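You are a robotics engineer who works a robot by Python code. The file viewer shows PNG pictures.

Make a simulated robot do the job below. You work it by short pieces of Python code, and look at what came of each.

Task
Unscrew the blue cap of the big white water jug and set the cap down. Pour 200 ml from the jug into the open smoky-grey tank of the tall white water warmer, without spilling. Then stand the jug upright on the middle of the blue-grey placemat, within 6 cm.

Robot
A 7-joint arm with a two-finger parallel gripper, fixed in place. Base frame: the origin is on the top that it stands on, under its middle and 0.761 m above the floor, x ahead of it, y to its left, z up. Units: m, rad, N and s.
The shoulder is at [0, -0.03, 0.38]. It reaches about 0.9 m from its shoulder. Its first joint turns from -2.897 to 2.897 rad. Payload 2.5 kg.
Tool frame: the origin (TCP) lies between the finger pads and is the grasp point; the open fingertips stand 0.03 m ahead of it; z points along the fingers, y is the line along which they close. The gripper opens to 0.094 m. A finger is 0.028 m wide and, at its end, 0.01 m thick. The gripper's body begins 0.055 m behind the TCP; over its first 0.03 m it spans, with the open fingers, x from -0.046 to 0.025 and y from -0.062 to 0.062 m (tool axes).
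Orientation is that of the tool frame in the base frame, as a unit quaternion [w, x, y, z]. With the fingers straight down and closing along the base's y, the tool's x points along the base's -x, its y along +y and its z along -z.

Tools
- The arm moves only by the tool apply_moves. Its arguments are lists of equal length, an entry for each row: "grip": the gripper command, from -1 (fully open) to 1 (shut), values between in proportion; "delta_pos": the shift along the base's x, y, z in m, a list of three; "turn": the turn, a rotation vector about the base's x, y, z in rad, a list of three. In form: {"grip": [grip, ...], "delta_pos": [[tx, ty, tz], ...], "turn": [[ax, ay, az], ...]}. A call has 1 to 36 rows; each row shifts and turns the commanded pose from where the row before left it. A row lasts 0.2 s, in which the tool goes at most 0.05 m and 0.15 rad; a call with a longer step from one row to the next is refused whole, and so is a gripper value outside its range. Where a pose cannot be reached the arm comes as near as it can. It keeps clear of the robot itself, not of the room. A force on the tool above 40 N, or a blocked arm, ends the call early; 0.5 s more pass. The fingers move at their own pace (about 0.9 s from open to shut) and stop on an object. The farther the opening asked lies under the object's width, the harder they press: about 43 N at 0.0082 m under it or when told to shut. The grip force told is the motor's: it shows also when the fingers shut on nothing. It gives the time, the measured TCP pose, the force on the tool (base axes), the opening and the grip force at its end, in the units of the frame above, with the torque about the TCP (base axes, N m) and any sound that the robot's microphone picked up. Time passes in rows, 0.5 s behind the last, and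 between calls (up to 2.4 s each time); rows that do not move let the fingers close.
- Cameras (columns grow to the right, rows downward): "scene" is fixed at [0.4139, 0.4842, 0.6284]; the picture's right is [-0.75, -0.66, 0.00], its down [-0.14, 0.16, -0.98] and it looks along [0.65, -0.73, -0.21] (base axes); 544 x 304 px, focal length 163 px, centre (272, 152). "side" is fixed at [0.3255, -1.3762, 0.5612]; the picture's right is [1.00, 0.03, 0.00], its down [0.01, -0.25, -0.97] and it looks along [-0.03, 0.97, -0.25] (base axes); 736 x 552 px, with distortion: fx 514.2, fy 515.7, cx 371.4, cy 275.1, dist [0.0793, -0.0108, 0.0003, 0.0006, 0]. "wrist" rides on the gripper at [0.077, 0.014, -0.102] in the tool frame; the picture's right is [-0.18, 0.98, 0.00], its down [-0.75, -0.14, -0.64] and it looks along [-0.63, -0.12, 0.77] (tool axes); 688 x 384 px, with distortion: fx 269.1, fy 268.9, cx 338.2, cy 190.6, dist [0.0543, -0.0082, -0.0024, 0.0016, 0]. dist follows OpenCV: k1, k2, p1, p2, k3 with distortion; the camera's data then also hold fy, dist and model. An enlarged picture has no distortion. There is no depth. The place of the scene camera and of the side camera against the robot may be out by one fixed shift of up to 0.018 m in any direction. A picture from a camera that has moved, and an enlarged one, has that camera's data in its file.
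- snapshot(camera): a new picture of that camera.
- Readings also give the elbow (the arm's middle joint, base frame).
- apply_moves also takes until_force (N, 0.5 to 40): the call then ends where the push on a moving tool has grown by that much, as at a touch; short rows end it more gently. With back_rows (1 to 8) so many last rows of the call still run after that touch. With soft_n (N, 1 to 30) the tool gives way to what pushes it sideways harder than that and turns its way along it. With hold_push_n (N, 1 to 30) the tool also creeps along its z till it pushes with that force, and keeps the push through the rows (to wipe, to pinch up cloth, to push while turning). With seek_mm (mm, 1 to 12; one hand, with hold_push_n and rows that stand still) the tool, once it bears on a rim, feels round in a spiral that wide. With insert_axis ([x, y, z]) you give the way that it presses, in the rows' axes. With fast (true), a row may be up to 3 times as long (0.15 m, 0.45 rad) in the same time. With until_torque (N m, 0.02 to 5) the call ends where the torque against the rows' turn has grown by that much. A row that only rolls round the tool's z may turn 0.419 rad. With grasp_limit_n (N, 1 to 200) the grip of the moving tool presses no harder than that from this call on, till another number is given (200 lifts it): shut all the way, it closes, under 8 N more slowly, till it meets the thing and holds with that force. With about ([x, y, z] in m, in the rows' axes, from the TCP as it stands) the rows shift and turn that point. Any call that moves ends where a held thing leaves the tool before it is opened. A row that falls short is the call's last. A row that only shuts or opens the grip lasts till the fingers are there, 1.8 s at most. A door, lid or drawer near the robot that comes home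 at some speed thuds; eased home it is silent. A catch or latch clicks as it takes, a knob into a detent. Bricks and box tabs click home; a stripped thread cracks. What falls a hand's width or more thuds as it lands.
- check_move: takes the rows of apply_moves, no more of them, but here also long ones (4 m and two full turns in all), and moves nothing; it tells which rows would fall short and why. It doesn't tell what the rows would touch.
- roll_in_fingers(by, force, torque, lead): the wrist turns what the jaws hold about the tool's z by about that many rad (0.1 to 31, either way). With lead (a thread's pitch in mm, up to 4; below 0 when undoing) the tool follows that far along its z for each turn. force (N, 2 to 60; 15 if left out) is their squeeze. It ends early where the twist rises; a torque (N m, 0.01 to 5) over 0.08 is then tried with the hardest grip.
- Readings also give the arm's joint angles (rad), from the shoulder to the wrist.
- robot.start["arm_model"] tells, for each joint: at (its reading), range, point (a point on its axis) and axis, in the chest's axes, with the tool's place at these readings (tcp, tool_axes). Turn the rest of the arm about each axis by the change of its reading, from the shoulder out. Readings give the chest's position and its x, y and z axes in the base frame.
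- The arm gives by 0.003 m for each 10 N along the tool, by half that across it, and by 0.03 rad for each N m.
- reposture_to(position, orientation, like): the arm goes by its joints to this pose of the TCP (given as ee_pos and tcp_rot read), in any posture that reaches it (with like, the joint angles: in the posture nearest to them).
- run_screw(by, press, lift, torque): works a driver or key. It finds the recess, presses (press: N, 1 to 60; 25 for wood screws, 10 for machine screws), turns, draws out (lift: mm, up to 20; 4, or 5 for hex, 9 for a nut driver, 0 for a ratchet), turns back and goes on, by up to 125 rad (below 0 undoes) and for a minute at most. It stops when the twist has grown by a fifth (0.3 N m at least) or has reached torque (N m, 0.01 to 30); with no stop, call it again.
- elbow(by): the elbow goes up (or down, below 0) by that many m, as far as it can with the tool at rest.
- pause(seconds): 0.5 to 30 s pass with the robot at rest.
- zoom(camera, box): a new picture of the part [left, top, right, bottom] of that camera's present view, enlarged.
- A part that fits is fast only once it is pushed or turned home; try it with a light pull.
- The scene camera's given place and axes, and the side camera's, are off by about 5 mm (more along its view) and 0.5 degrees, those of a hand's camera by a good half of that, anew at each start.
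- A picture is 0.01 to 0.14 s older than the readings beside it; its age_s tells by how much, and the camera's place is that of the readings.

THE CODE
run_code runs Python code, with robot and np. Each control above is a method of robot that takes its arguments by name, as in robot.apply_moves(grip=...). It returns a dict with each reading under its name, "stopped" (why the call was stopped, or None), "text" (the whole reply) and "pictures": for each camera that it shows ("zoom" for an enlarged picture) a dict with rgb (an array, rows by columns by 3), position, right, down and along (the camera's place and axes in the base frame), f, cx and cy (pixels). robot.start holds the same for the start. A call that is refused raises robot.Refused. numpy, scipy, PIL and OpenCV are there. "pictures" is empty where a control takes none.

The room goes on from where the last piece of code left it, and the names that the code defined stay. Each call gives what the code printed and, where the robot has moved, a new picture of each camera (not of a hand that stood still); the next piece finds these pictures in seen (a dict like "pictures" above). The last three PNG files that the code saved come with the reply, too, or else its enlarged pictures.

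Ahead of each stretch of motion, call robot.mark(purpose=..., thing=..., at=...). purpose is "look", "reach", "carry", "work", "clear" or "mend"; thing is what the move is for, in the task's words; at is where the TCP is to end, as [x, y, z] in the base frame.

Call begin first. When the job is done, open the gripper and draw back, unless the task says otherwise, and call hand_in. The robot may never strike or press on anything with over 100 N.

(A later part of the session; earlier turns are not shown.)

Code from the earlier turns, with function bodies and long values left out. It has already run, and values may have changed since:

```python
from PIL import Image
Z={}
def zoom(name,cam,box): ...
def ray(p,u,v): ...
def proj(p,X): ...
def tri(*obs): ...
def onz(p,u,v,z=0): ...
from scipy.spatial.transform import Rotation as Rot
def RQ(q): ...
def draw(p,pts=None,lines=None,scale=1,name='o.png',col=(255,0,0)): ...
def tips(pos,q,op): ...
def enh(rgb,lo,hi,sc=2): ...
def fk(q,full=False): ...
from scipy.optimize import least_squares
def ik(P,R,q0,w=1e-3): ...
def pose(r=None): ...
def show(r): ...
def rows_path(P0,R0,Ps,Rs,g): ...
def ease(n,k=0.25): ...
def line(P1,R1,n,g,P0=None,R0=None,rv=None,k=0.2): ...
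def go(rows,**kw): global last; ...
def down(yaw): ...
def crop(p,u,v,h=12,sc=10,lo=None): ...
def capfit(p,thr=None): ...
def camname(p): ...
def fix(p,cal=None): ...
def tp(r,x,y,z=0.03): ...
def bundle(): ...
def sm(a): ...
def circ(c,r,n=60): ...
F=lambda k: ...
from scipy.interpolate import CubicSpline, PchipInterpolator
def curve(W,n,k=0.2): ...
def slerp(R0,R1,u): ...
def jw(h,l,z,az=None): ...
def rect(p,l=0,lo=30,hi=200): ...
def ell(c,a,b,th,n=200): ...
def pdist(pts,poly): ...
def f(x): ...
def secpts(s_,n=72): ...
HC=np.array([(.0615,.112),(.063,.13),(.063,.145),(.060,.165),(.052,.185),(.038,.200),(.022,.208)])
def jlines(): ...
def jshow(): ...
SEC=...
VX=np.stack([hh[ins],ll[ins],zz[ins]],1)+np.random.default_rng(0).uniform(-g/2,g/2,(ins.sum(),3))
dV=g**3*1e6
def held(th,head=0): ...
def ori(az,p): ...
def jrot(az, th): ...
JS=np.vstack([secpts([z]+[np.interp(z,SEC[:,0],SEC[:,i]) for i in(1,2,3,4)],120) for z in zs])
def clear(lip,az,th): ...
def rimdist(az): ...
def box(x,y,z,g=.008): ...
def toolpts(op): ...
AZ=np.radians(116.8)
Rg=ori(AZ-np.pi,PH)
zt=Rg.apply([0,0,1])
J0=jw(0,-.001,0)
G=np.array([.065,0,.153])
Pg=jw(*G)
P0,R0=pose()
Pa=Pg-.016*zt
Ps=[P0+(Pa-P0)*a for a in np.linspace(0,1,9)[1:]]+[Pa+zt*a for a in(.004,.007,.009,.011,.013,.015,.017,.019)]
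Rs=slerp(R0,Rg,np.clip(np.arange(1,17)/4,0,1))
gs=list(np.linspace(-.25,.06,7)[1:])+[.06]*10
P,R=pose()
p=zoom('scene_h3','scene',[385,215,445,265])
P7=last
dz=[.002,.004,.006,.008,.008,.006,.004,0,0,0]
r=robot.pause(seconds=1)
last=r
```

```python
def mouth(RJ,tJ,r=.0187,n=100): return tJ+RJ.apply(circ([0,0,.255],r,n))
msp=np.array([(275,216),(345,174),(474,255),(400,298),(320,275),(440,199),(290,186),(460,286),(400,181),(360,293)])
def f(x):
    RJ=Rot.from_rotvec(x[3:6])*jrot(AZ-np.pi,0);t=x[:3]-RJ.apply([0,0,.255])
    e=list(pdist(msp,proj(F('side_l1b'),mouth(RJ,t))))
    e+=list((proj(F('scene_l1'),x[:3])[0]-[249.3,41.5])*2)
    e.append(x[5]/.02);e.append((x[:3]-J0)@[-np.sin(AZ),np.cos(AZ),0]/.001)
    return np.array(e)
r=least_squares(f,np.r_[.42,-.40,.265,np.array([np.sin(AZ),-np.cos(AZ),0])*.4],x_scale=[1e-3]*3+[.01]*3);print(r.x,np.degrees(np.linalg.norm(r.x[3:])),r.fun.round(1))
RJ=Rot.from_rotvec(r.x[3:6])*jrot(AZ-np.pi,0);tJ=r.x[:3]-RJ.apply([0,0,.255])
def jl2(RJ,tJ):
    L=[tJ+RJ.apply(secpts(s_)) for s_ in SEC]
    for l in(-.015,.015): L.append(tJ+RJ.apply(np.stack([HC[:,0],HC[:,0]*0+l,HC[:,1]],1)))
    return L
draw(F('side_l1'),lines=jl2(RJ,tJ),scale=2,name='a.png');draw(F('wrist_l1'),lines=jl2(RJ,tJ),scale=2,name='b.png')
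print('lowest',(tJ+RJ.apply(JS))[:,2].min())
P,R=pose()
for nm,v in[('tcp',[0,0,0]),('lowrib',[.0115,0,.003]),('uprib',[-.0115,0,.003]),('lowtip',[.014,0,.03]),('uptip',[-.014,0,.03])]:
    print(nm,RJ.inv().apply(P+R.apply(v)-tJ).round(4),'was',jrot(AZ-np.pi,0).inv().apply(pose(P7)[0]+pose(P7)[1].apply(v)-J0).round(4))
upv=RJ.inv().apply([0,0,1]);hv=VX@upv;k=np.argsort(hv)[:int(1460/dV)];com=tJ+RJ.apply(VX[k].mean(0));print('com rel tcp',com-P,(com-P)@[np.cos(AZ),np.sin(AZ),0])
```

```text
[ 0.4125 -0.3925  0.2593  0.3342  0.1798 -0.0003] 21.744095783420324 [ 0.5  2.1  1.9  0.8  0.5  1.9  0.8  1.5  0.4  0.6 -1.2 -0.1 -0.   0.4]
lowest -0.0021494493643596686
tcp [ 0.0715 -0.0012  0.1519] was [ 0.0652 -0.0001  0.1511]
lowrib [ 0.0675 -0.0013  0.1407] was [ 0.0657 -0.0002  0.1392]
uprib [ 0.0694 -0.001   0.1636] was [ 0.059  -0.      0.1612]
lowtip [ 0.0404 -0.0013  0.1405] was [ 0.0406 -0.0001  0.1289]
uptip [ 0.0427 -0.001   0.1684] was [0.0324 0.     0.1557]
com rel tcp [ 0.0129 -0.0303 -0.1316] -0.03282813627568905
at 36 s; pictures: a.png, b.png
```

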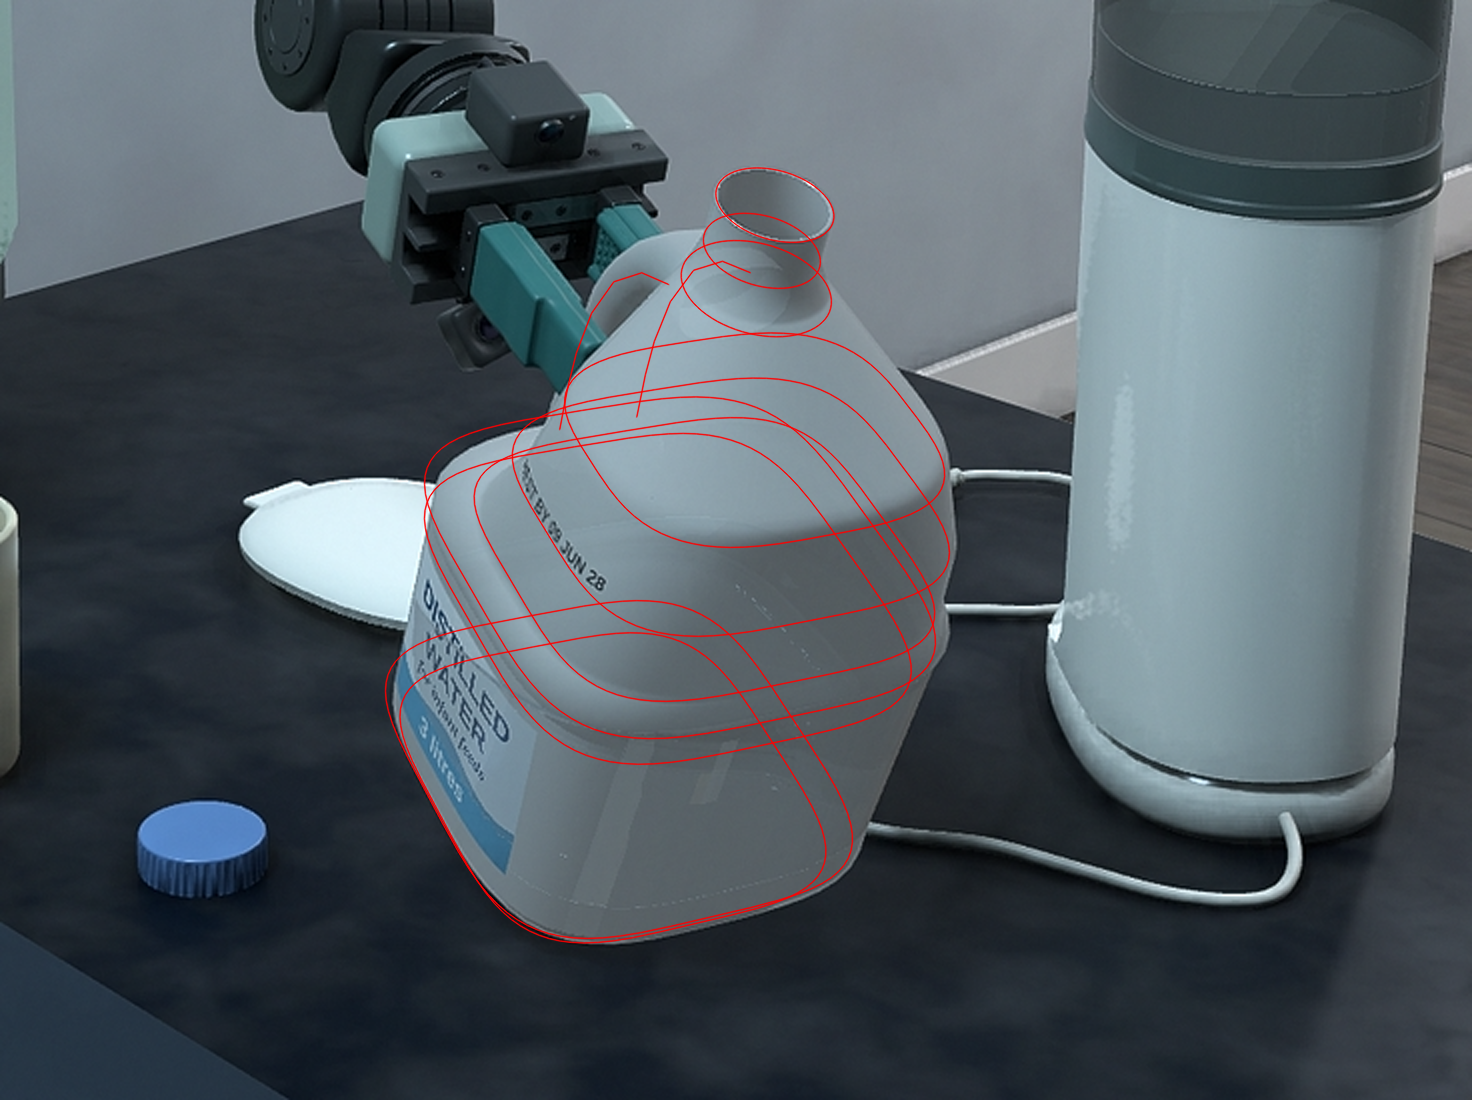

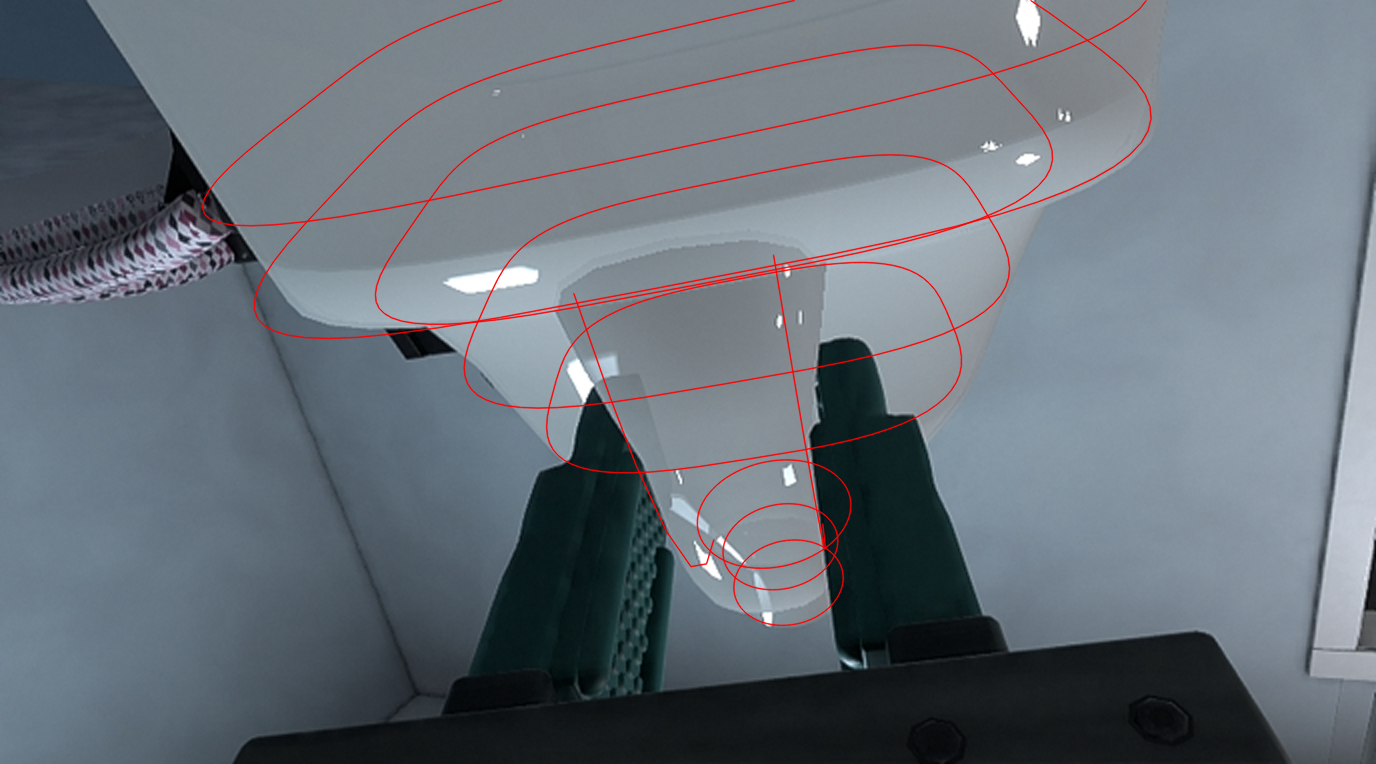

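```python
cord=[onz(F('wrist_jug'),*uv,.003) for uv in[(450,148),(480,127),(520,116),(560,115),(600,132),(630,170),(643,220),(408,272),(392,310),(400,342),(430,354)]]
cord+=[onz(F('scene_jug'),*uv,.003) for uv in[(95,172),(130,203),(170,230),(200,252),(216,275),(223,300)]]
cord=np.array(cord);H=np.array([np.cos(AZ),np.sin(AZ),0]);Lv=np.array([-np.sin(AZ),np.cos(AZ),0])
for c in cord: print(c,'h,l',round((c-J0)@H,3),round((c-J0)@Lv,3))
edge=tJ+RJ.apply([-.066,0,0]);print('edge',edge,(edge-J0)@H)
def side_ori(az,lean): return ori(az+np.pi/2+np.pi,0)*Rot.from_rotvec([0,0,lean])
Rs_=side_ori(AZ,np.radians(17));print(Rs_.as_matrix().round(3))
for sh in(0,.03,.06):
  for back in(.07,0):
    P=jw(.058+sh,.018+back,.162);q,e=ik(P,Rs_,np.array([1.2,1.1,0,2,-1,-1.4,0]));print(sh,back,P.round(3),q.round(2),round(e,4),fk(q,True)[2][[3,5]].round(3).tolist())
```

```text
[ 0.4156 -0.2708  0.003 ] h,l 0.068 -0.057
[ 0.4032 -0.2449  0.003 ] h,l 0.097 -0.058
[ 0.4003 -0.2124  0.003 ] h,l 0.127 -0.07
[ 0.4053 -0.1806  0.003 ] h,l 0.153 -0.089
[ 0.4247 -0.149   0.003 ] h,l 0.173 -0.12
[ 0.4608 -0.1244  0.003 ] h,l 0.178 -0.164
[ 0.5073 -0.1125  0.003 ] h,l 0.168 -0.21
[ 0.5194 -0.3206  0.003 ] h,l -0.023 -0.127
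[ 0.5549 -0.3408  0.003 ] h,l -0.057 -0.15
[ 0.5902 -0.3385  0.003 ] h,l -0.071 -0.182
[ 0.6086 -0.3118  0.003 ] h,l -0.056 -0.211
[ 0.5516 -0.3365  0.003 ] h,l -0.052 -0.149
[ 0.5051 -0.3098  0.003 ] h,l -0.007 -0.119
[ 0.4604 -0.2966  0.003 ] h,l 0.025 -0.086
[ 0.4294 -0.2847  0.003 ] h,l 0.049 -0.063
[ 0.4121 -0.2622  0.003 ] h,l 0.077 -0.058
[ 0.4031 -0.2324  0.003 ] h,l 0.108 -0.063
edge [ 0.3953 -0.3641 -0.002 ] -0.006003528285370737
[[-0.132 -0.431  0.893]
 [ 0.261  0.854  0.451]
 [-0.956  0.292 -0.   ]]
0 0.07 [ 0.291 -0.345  0.162] [ 1.19  1.2  -0.14  1.86 -1.7  -1.71  0.37] 0.0 [[0.126, -0.361, 0.479], [0.108, -0.438, 0.162]]
0 0 [ 0.353 -0.314  0.162] [ 1.1   1.19 -0.05  1.89 -1.59 -1.62  0.37] 0.0 [[0.157, -0.346, 0.483], [0.17, -0.406, 0.162]]
0.03 0.07 [ 0.277 -0.318  0.162] [ 1.21  1.18 -0.14  1.96 -1.73 -1.7   0.28] 0.0 [[0.121, -0.361, 0.484], [0.094, -0.411, 0.162]]
0.03 0 [ 0.34  -0.287  0.162] [ 1.11  1.17 -0.04  1.99 -1.6  -1.61  0.28] 0.0 [[0.154, -0.346, 0.487], [0.157, -0.379, 0.162]]
0.06 0.07 [ 0.264 -0.292  0.162] [ 1.22  1.18 -0.13  2.05 -1.75 -1.68  0.19] 0.0 [[0.116, -0.363, 0.486], [0.081, -0.384, 0.162]]
0.06 0 [ 0.326 -0.26   0.162] [ 1.13  1.17 -0.03  2.08 -1.61 -1.59  0.19] 0.0 [[0.15, -0.348, 0.488], [0.143, -0.353, 0.162]]
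at 36 s; pictures: none, as the robot has not moved
```

```python
P0,R0=pose();th0=np.radians(21.7)
def piv(th): return .1335*np.cos(th)-.1407*np.sin(th),.1335*np.sin(th)+.1407*np.cos(th)
n=13;t=np.arange(1,n+1)/n
ths=th0*(1-PchipInterpolator([0,.25,.8,1],[0,.1,.88,1])(t));lat=.021*sm(t/.55)
Ps=[P0+H*(piv(a)[0]-piv(th0)[0])+np.array([0,0,piv(a)[1]-piv(th0)[1]])+Lv*b for a,b in zip(ths,lat)]
rows=rows_path(P0,R0,Ps,[R0]*n,1)
print(np.round(Ps[-1],4),robot.check_move(**rows)['text'],ik(Ps[-1],R0,np.array(last['joint angles'])))
robot.mark(purpose='mend',thing='water jug',at=[float(a) for a in Ps[-1]])
for k in rows: rows[k]=rows[k]+[rows[k][-1] if k=='grip' else [0,0,0]]*2
r=go(rows)
zoom('side_l2','side',[330,270,470,440]);zoom('wrist_l2','wrist',[130,0,510,280])
Image.fromarray(np.hstack([enh(Z[k]['rgb'],20,200,1) for k in('wrist_ref','wrist_l2')])).save('a.png')
Image.fromarray(enh(Z['side_l2']['rgb'],10,200,1.5)).save('b.png')
```

```text
[ 0.3192 -0.2536  0.1506] every row is in reach (array([ 0.2194,  1.0792,  0.0112,  2.5011,  0.8428, -1.569 ,  0.3317]), np.float64(2.4120348805922635e-06))
{'stopped': None, 'clock': 38.6, 'ee_pos': [0.3207, -0.2521, 0.1562], 'tcp_rot': [0.52, 0.41, 0.677, -0.321], 'contact_force': [1.3, 5.8, 6.5], 'mean force': [1.07, 5.59, 6.73], 'moment': [-0.97, -0.04, 0.24], 'opening': 0.0321, 'grip_force': 42.6, 'joint angles': [0.216, 1.089, 0.019, 2.503, 0.855, -1.618, 0.326], 'elbow': [0.3308, -0.1028, 0.5169], "joints allow a turn about the tool's z of": [3.142, -5.061]}
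side_l2 {'position': array([ 0.3255, -1.3762,  0.5612]), 'right': array([0.9994, 0.0349, 0.    ]), 'down': array([ 0.0087, -0.2504, -0.9681]), 'along': array([-0.0338,  0.9675, -0.2506]), 'f': np.float64(1683.8), 'cx': np.float64(274.8), 'cy': np.float64(16.5), 'age_s': np.float64(0.043)} (550, 736, 3)
wrist_l2 {'position': array([ 0.2787, -0.141 ,  0.1065]), 'right': array([0.8954, 0.4112, 0.1708]), 'down': array([-0.3172,  0.32  ,  0.8928]), 'along': array([ 0.3125, -0.8535,  0.4169]), 'f': np.float64(374.7), 'cx': np.float64(368.3), 'cy': np.float64(258.0), 'age_s': np.float64(0.045)} (382, 688, 3)
at 39 s; pictures: scene, wrist, side, a.png, b.png
```

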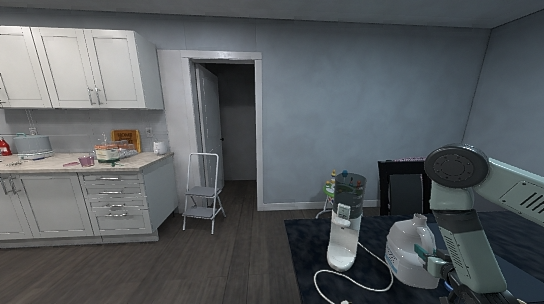

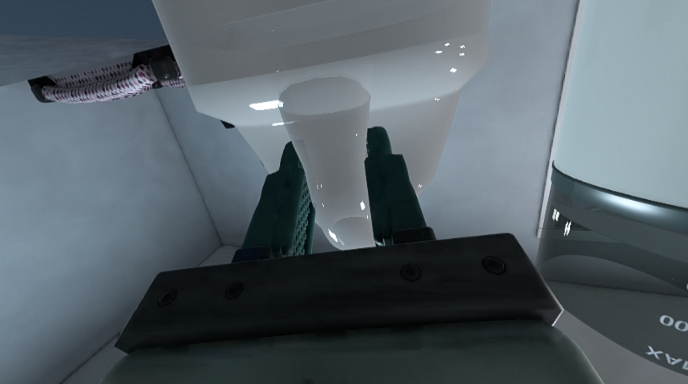

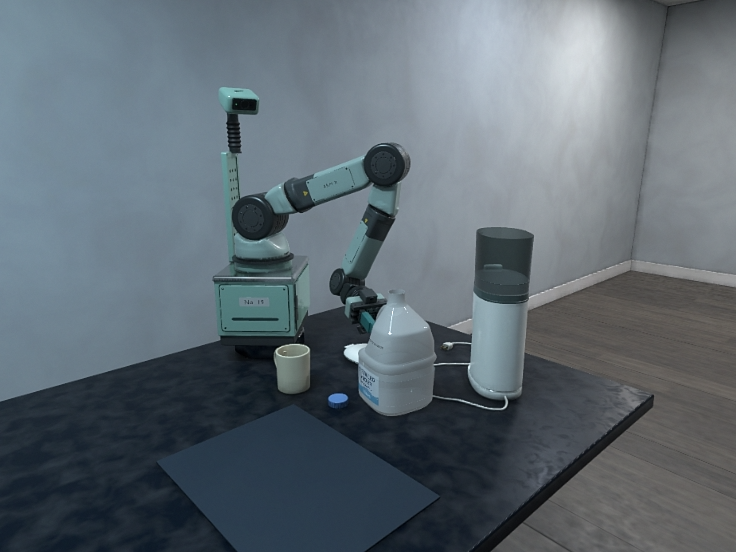

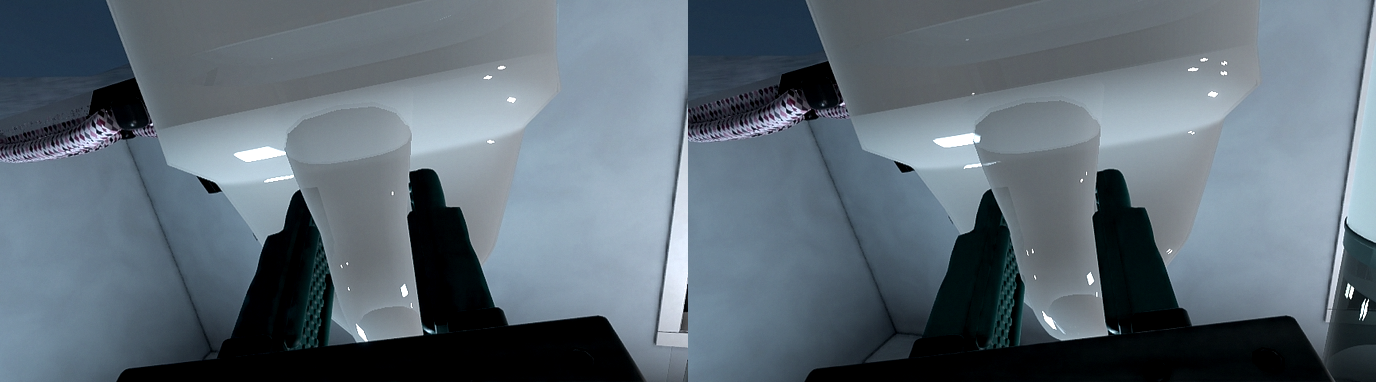

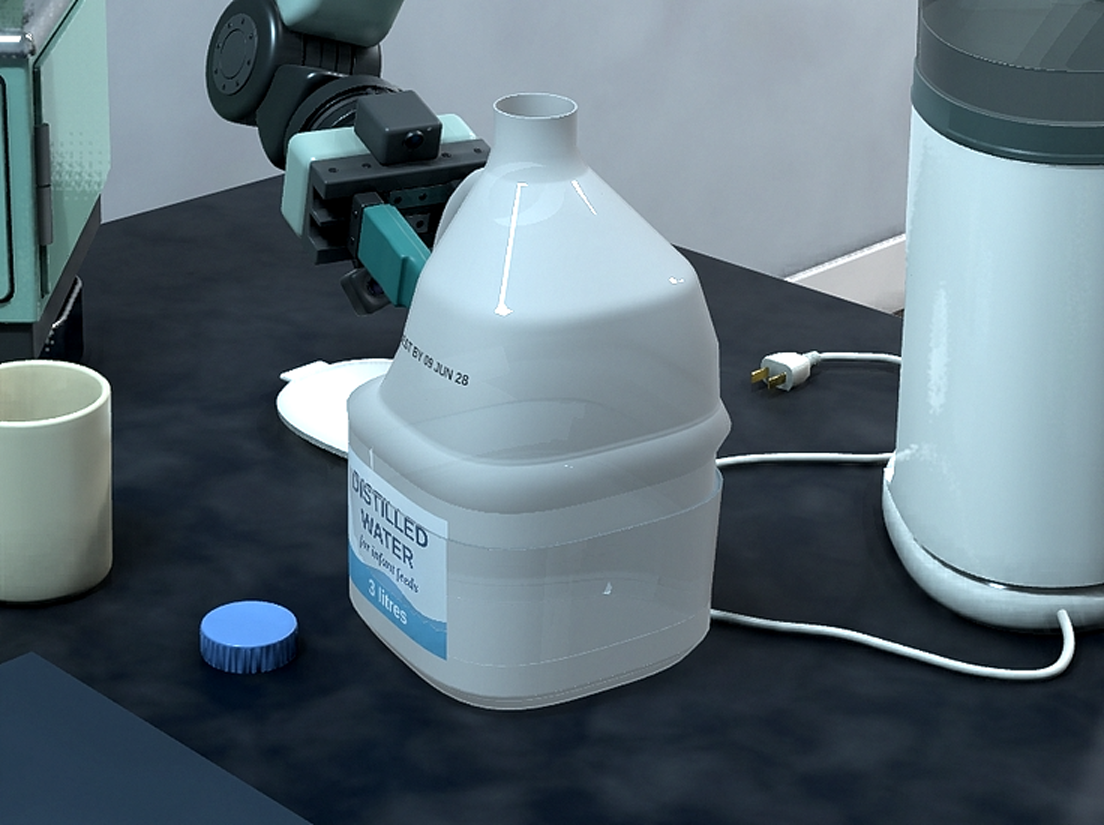

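```python
Pc,Rc=Ps[-1].copy(),R0
zoom('side_m2','side',[375,275,420,310]);zoom('scene_m2','scene',[395,200,450,250])
draw(F('side_m2'),name='a.png');draw(F('scene_m2'),scale=2,name='b.png')
J1=J0+.060*H+.021*Lv
def jl3(J,az): return jl2(jrot(az-np.pi,0),J)
draw(F('wrist_l2'),lines=jl3(J1,AZ)[3:],scale=2,name='c.png');print(J1)
```

```text
side_m2 {'position': array([ 0.3255, -1.3762,  0.5612]), 'right': array([0.9994, 0.0349, 0.    ]), 'down': array([ 0.0087, -0.2504, -0.9681]), 'along': array([-0.0338,  0.9675, -0.2506]), 'f': np.float64(8127.4), 'cx': np.float64(-43.9), 'cy': np.float64(1.2), 'age_s': np.float64(0.043)} (550, 736, 3)
scene_m2 {'position': array([0.4139, 0.4842, 0.6284]), 'right': array([-0.7506, -0.6608,  0.    ]), 'down': array([-0.1413,  0.1605, -0.9769]), 'along': array([ 0.6455, -0.7332, -0.2139]), 'f': np.float64(991.0), 'cx': np.float64(-643.0), 'cy': np.float64(-291.8), 'age_s': np.float64(0.041)} (304, 544, 3)
[ 0.3495 -0.3133  0.    ]
at 39 s; pictures: a.png, b.png, c.png
```

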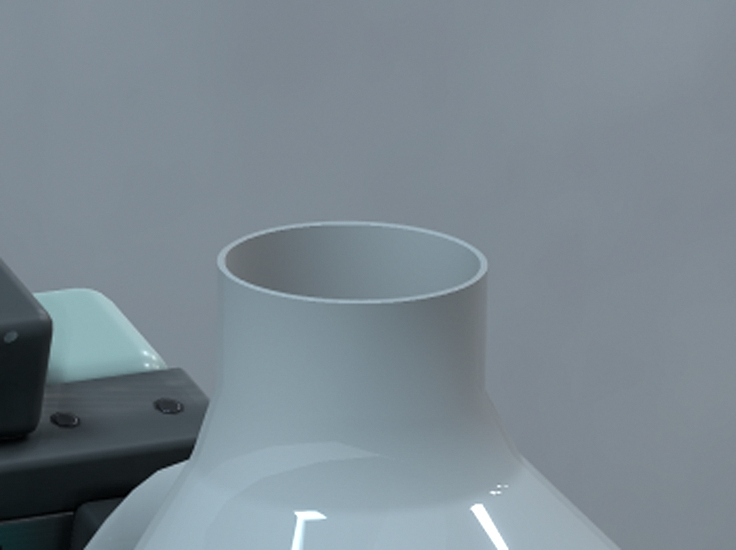

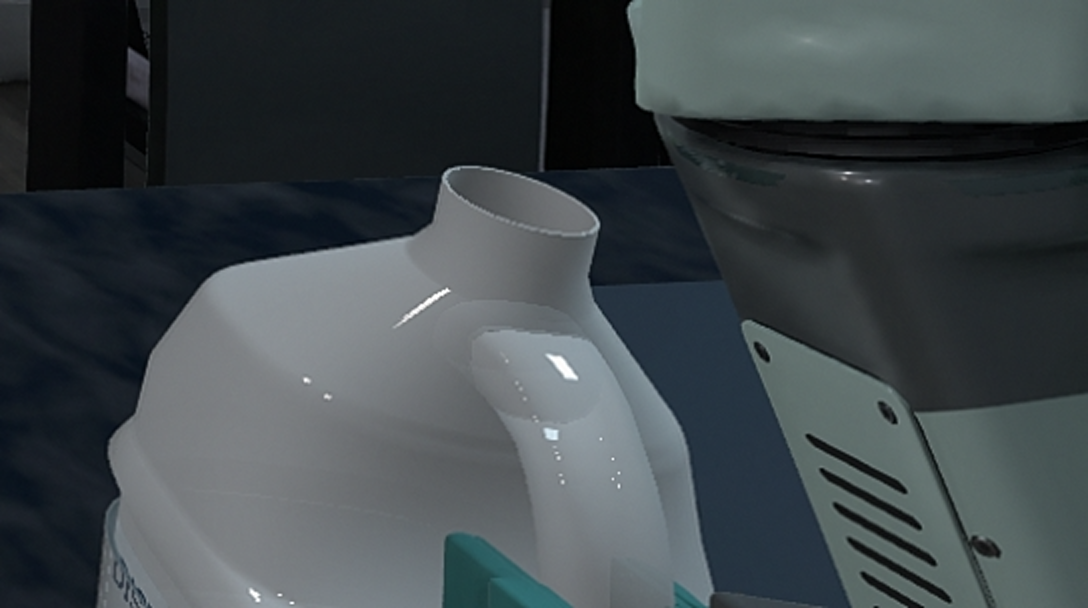

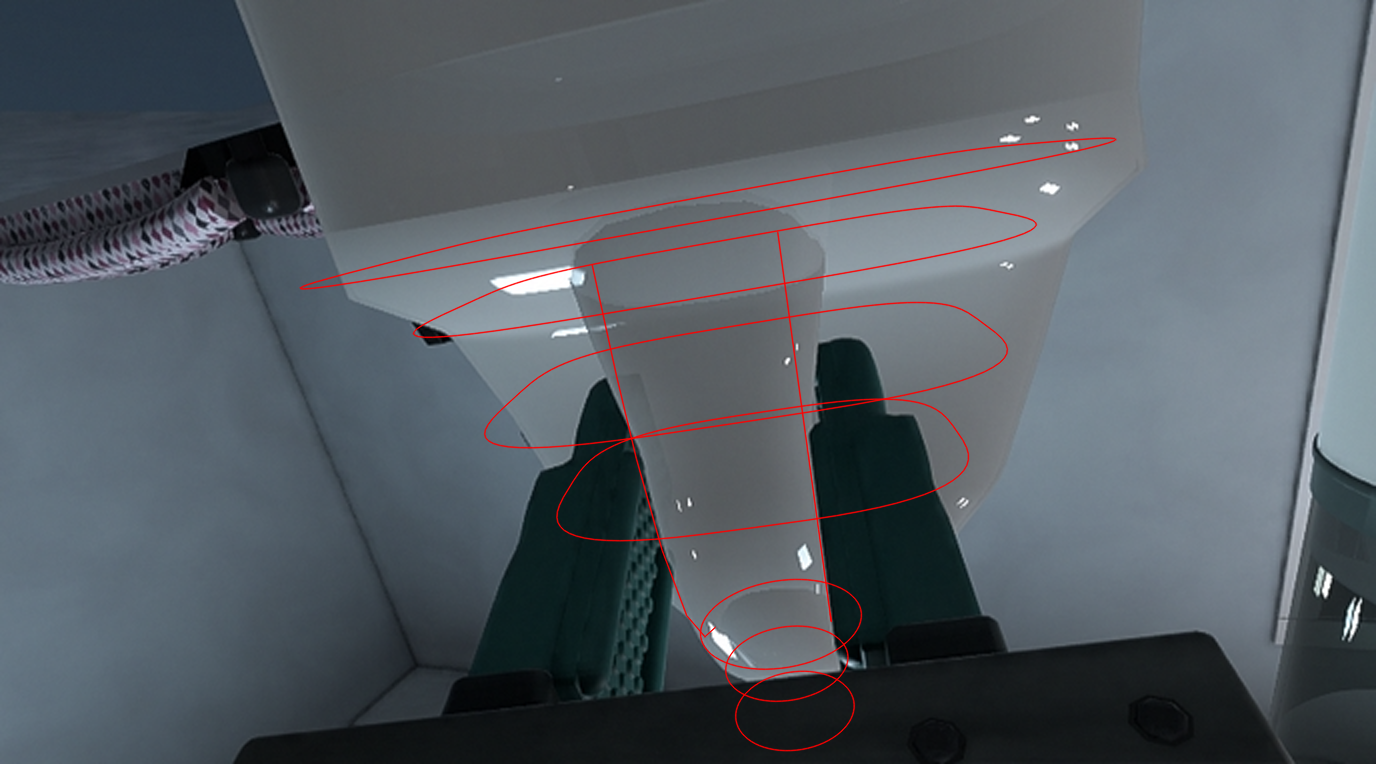

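```python
print(tri((F('side_m2'),352.5,262.5),(F('scene_m2'),260,100.3)),'earlier',tri((F('side_open'),374.5,123.7),(F('wrist_prof'),141.5,308)))
print(onz(F('side_m2'),352.5,262.5,.255),onz(F('side_open'),374.5,123.7,.255),onz(F('scene_m2'),260,100.3,.255))
J1=tri((F('side_m2'),352.5,262.5),(F('scene_m2'),260,100.3))[0];J1[2]=0
P,R=pose();hd=P+R.apply([0,0,.006]);print(np.degrees(np.arctan2(*(hd-J1)[1::-1])),np.linalg.norm((hd-J1)[:2]))
AZ1=np.arctan2(*(hd-J1)[1::-1])
draw(F('wrist_l2'),lines=jl3(J1,AZ1)[3:],scale=2,name='c.png');draw(F('side_l2'),lines=jl3(J1,AZ1),scale=2,name='a.png');draw(F('scene_m2'),lines=jl3(J1,AZ1),scale=2,name='b.png');
```

```text
(array([ 0.3553, -0.3126,  0.2552]), [array([-0.0001,  0.    ,  0.    ]), array([ 0.0001, -0.    , -0.    ])]) earlier (array([ 0.3944, -0.3592,  0.2545]), [array([-0.0001, -0.    , -0.0001]), array([0.0001, 0.    , 0.0001])])
[ 0.3555 -0.312   0.255 ] [ 0.3944 -0.3602  0.255 ] [ 0.3552 -0.313   0.255 ]
120.00613623233494 0.06389713972858788
at 39 s; pictures: c.png, a.png, b.png
```

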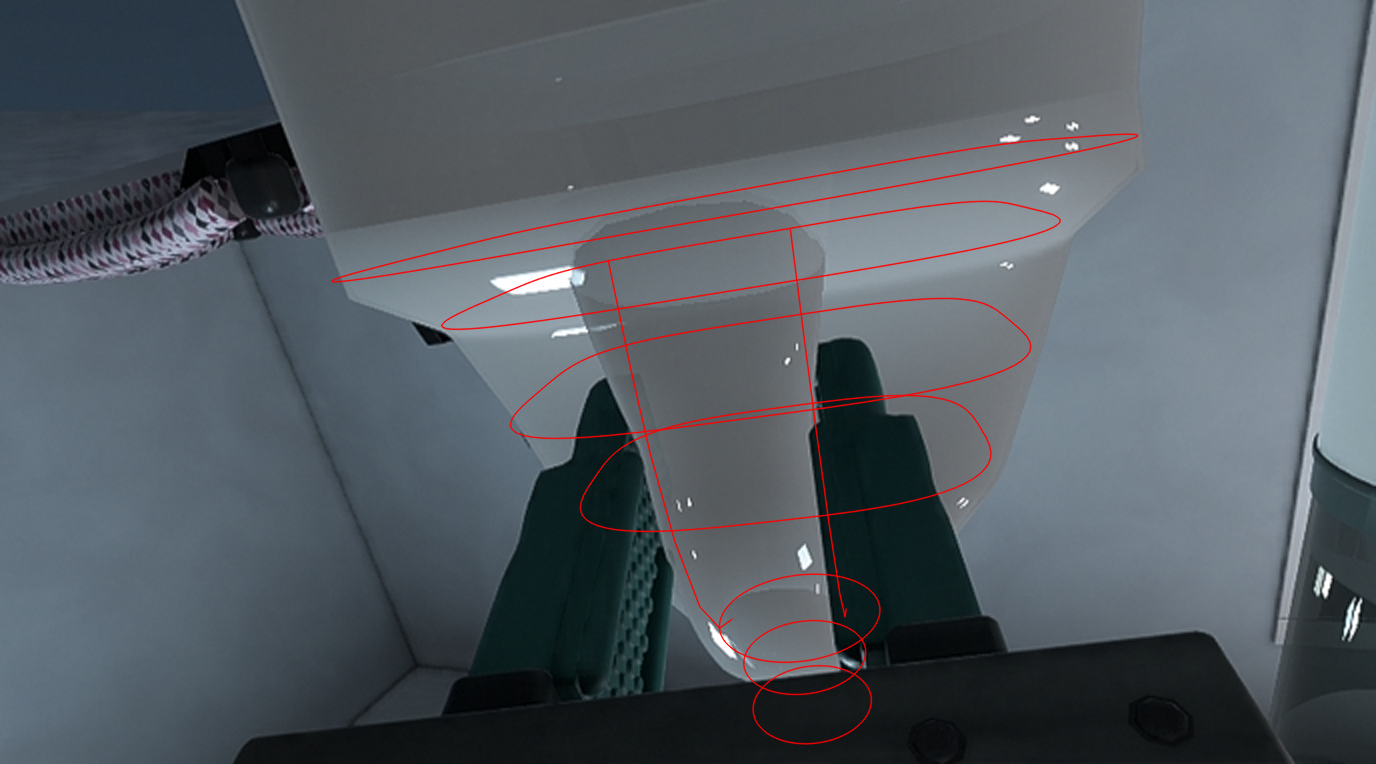

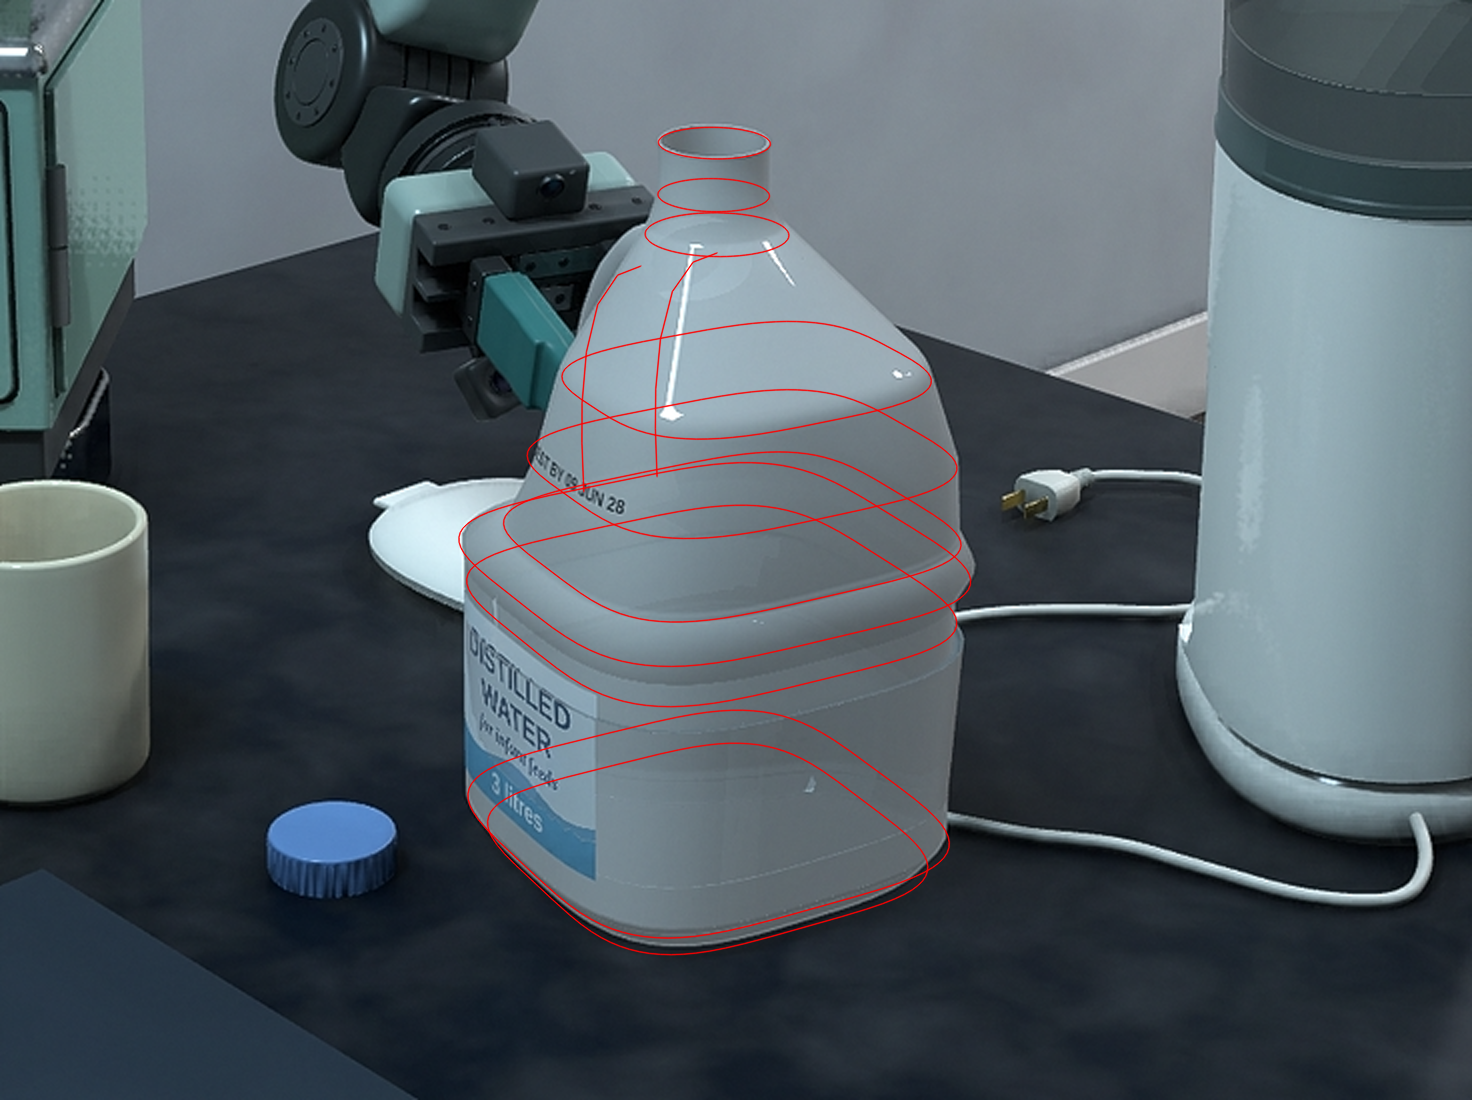

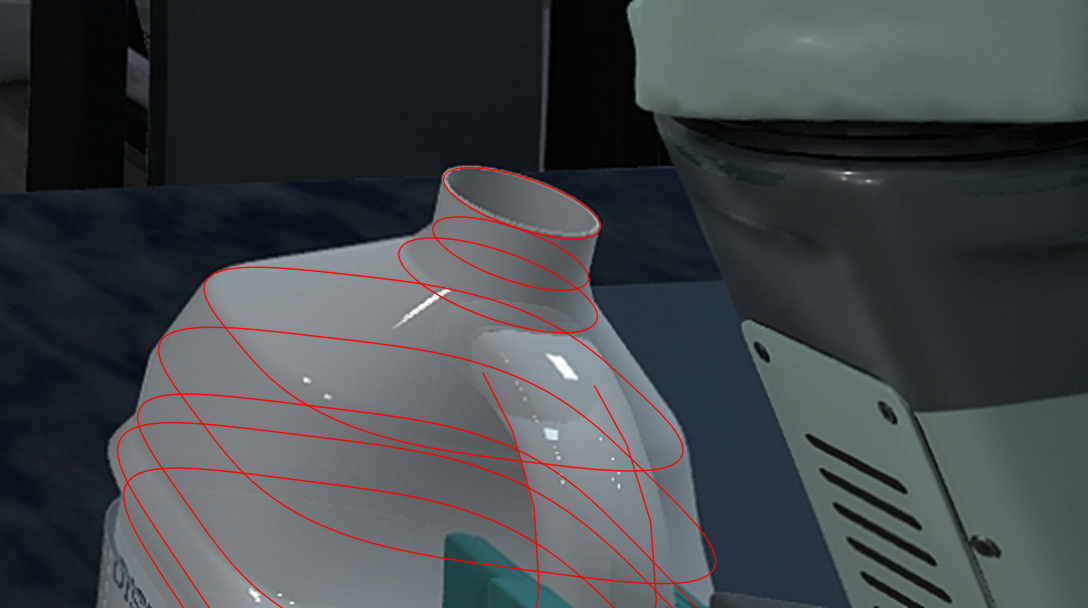

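```python
robot.mark(purpose='mend',thing='water jug',at=[float(a) for a in Pc])
r=go(dict(grip=[.2,-.1,-.4,-.4],delta_pos=[[0,0,0]]*4,turn=[[0,0,0]]*4))
zoom('side_m2','side',[375,275,420,310]);zoom('scene_m2','scene',[395,200,450,250]);zoom('side_l2','side',[330,270,470,440]);zoom('wrist_l2','wrist',[130,0,510,280])
draw(F('side_m2'),name='a.png');draw(F('scene_m2'),scale=2,name='b.png')
draw(F('wrist_l2'),lines=jl3(J1,AZ1)[3:],scale=2,name='c.png');
```

```text
{'stopped': None, 'clock': 41.3, 'ee_pos': [0.3208, -0.2536, 0.156], 'tcp_rot': [0.518, 0.408, 0.681, -0.319], 'contact_force': [-1.1, 0.9, 0.5], 'mean force': [-0.27, -0.07, -1.04], 'moment': [-0.01, 0.02, -0.02], 'opening': 0.0652, 'grip_force': 0.1, 'joint angles': [0.215, 1.082, 0.012, 2.506, 0.846, -1.607, 0.321], 'elbow': [0.3351, -0.1008, 0.5197], "joints allow a turn about the tool's z of": [3.142, -5.061]}
side_m2 {'position': array([ 0.3255, -1.3762,  0.5612]), 'right': array([0.9994, 0.0349, 0.    ]), 'down': array([ 0.0087, -0.2504, -0.9681]), 'along': array([-0.0338,  0.9675, -0.2506]), 'f': np.float64(8127.4), 'cx': np.float64(-43.9), 'cy': np.float64(1.2), 'age_s': np.float64(0.014)} (550, 736, 3)
scene_m2 {'position': array([0.4139, 0.4842, 0.6284]), 'right': array([-0.7506, -0.6608,  0.    ]), 'down': array([-0.1413,  0.1605, -0.9769]), 'along': array([ 0.6455, -0.7332, -0.2139]), 'f': np.float64(991.0), 'cx': np.float64(-643.0), 'cy': np.float64(-291.8), 'age_s': np.float64(0.045)} (304, 544, 3)
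side_l2 {'position': array([ 0.3255, -1.3762,  0.5612]), 'right': array([0.9994, 0.0349, 0.    ]), 'down': array([ 0.0087, -0.2504, -0.9681]), 'along': array([-0.0338,  0.9675, -0.2506]), 'f': np.float64(1683.8), 'cx': np.float64(274.8), 'cy': np.float64(16.5), 'age_s': np.float64(0.014)} (550, 736, 3)
wrist_l2 {'position': array([ 0.2791, -0.1423,  0.1104]), 'right': array([0.8953, 0.4134, 0.166 ]), 'down': array([-0.3111,  0.3133,  0.8972]), 'along': array([ 0.319 , -0.855 ,  0.4091]), 'f': np.float64(374.7), 'cx': np.float64(368.3), 'cy': np.float64(258.0), 'age_s': np.float64(0.016)} (382, 688, 3)
at 41 s; pictures: scene, wrist, side, a.png, b.png, c.png
```

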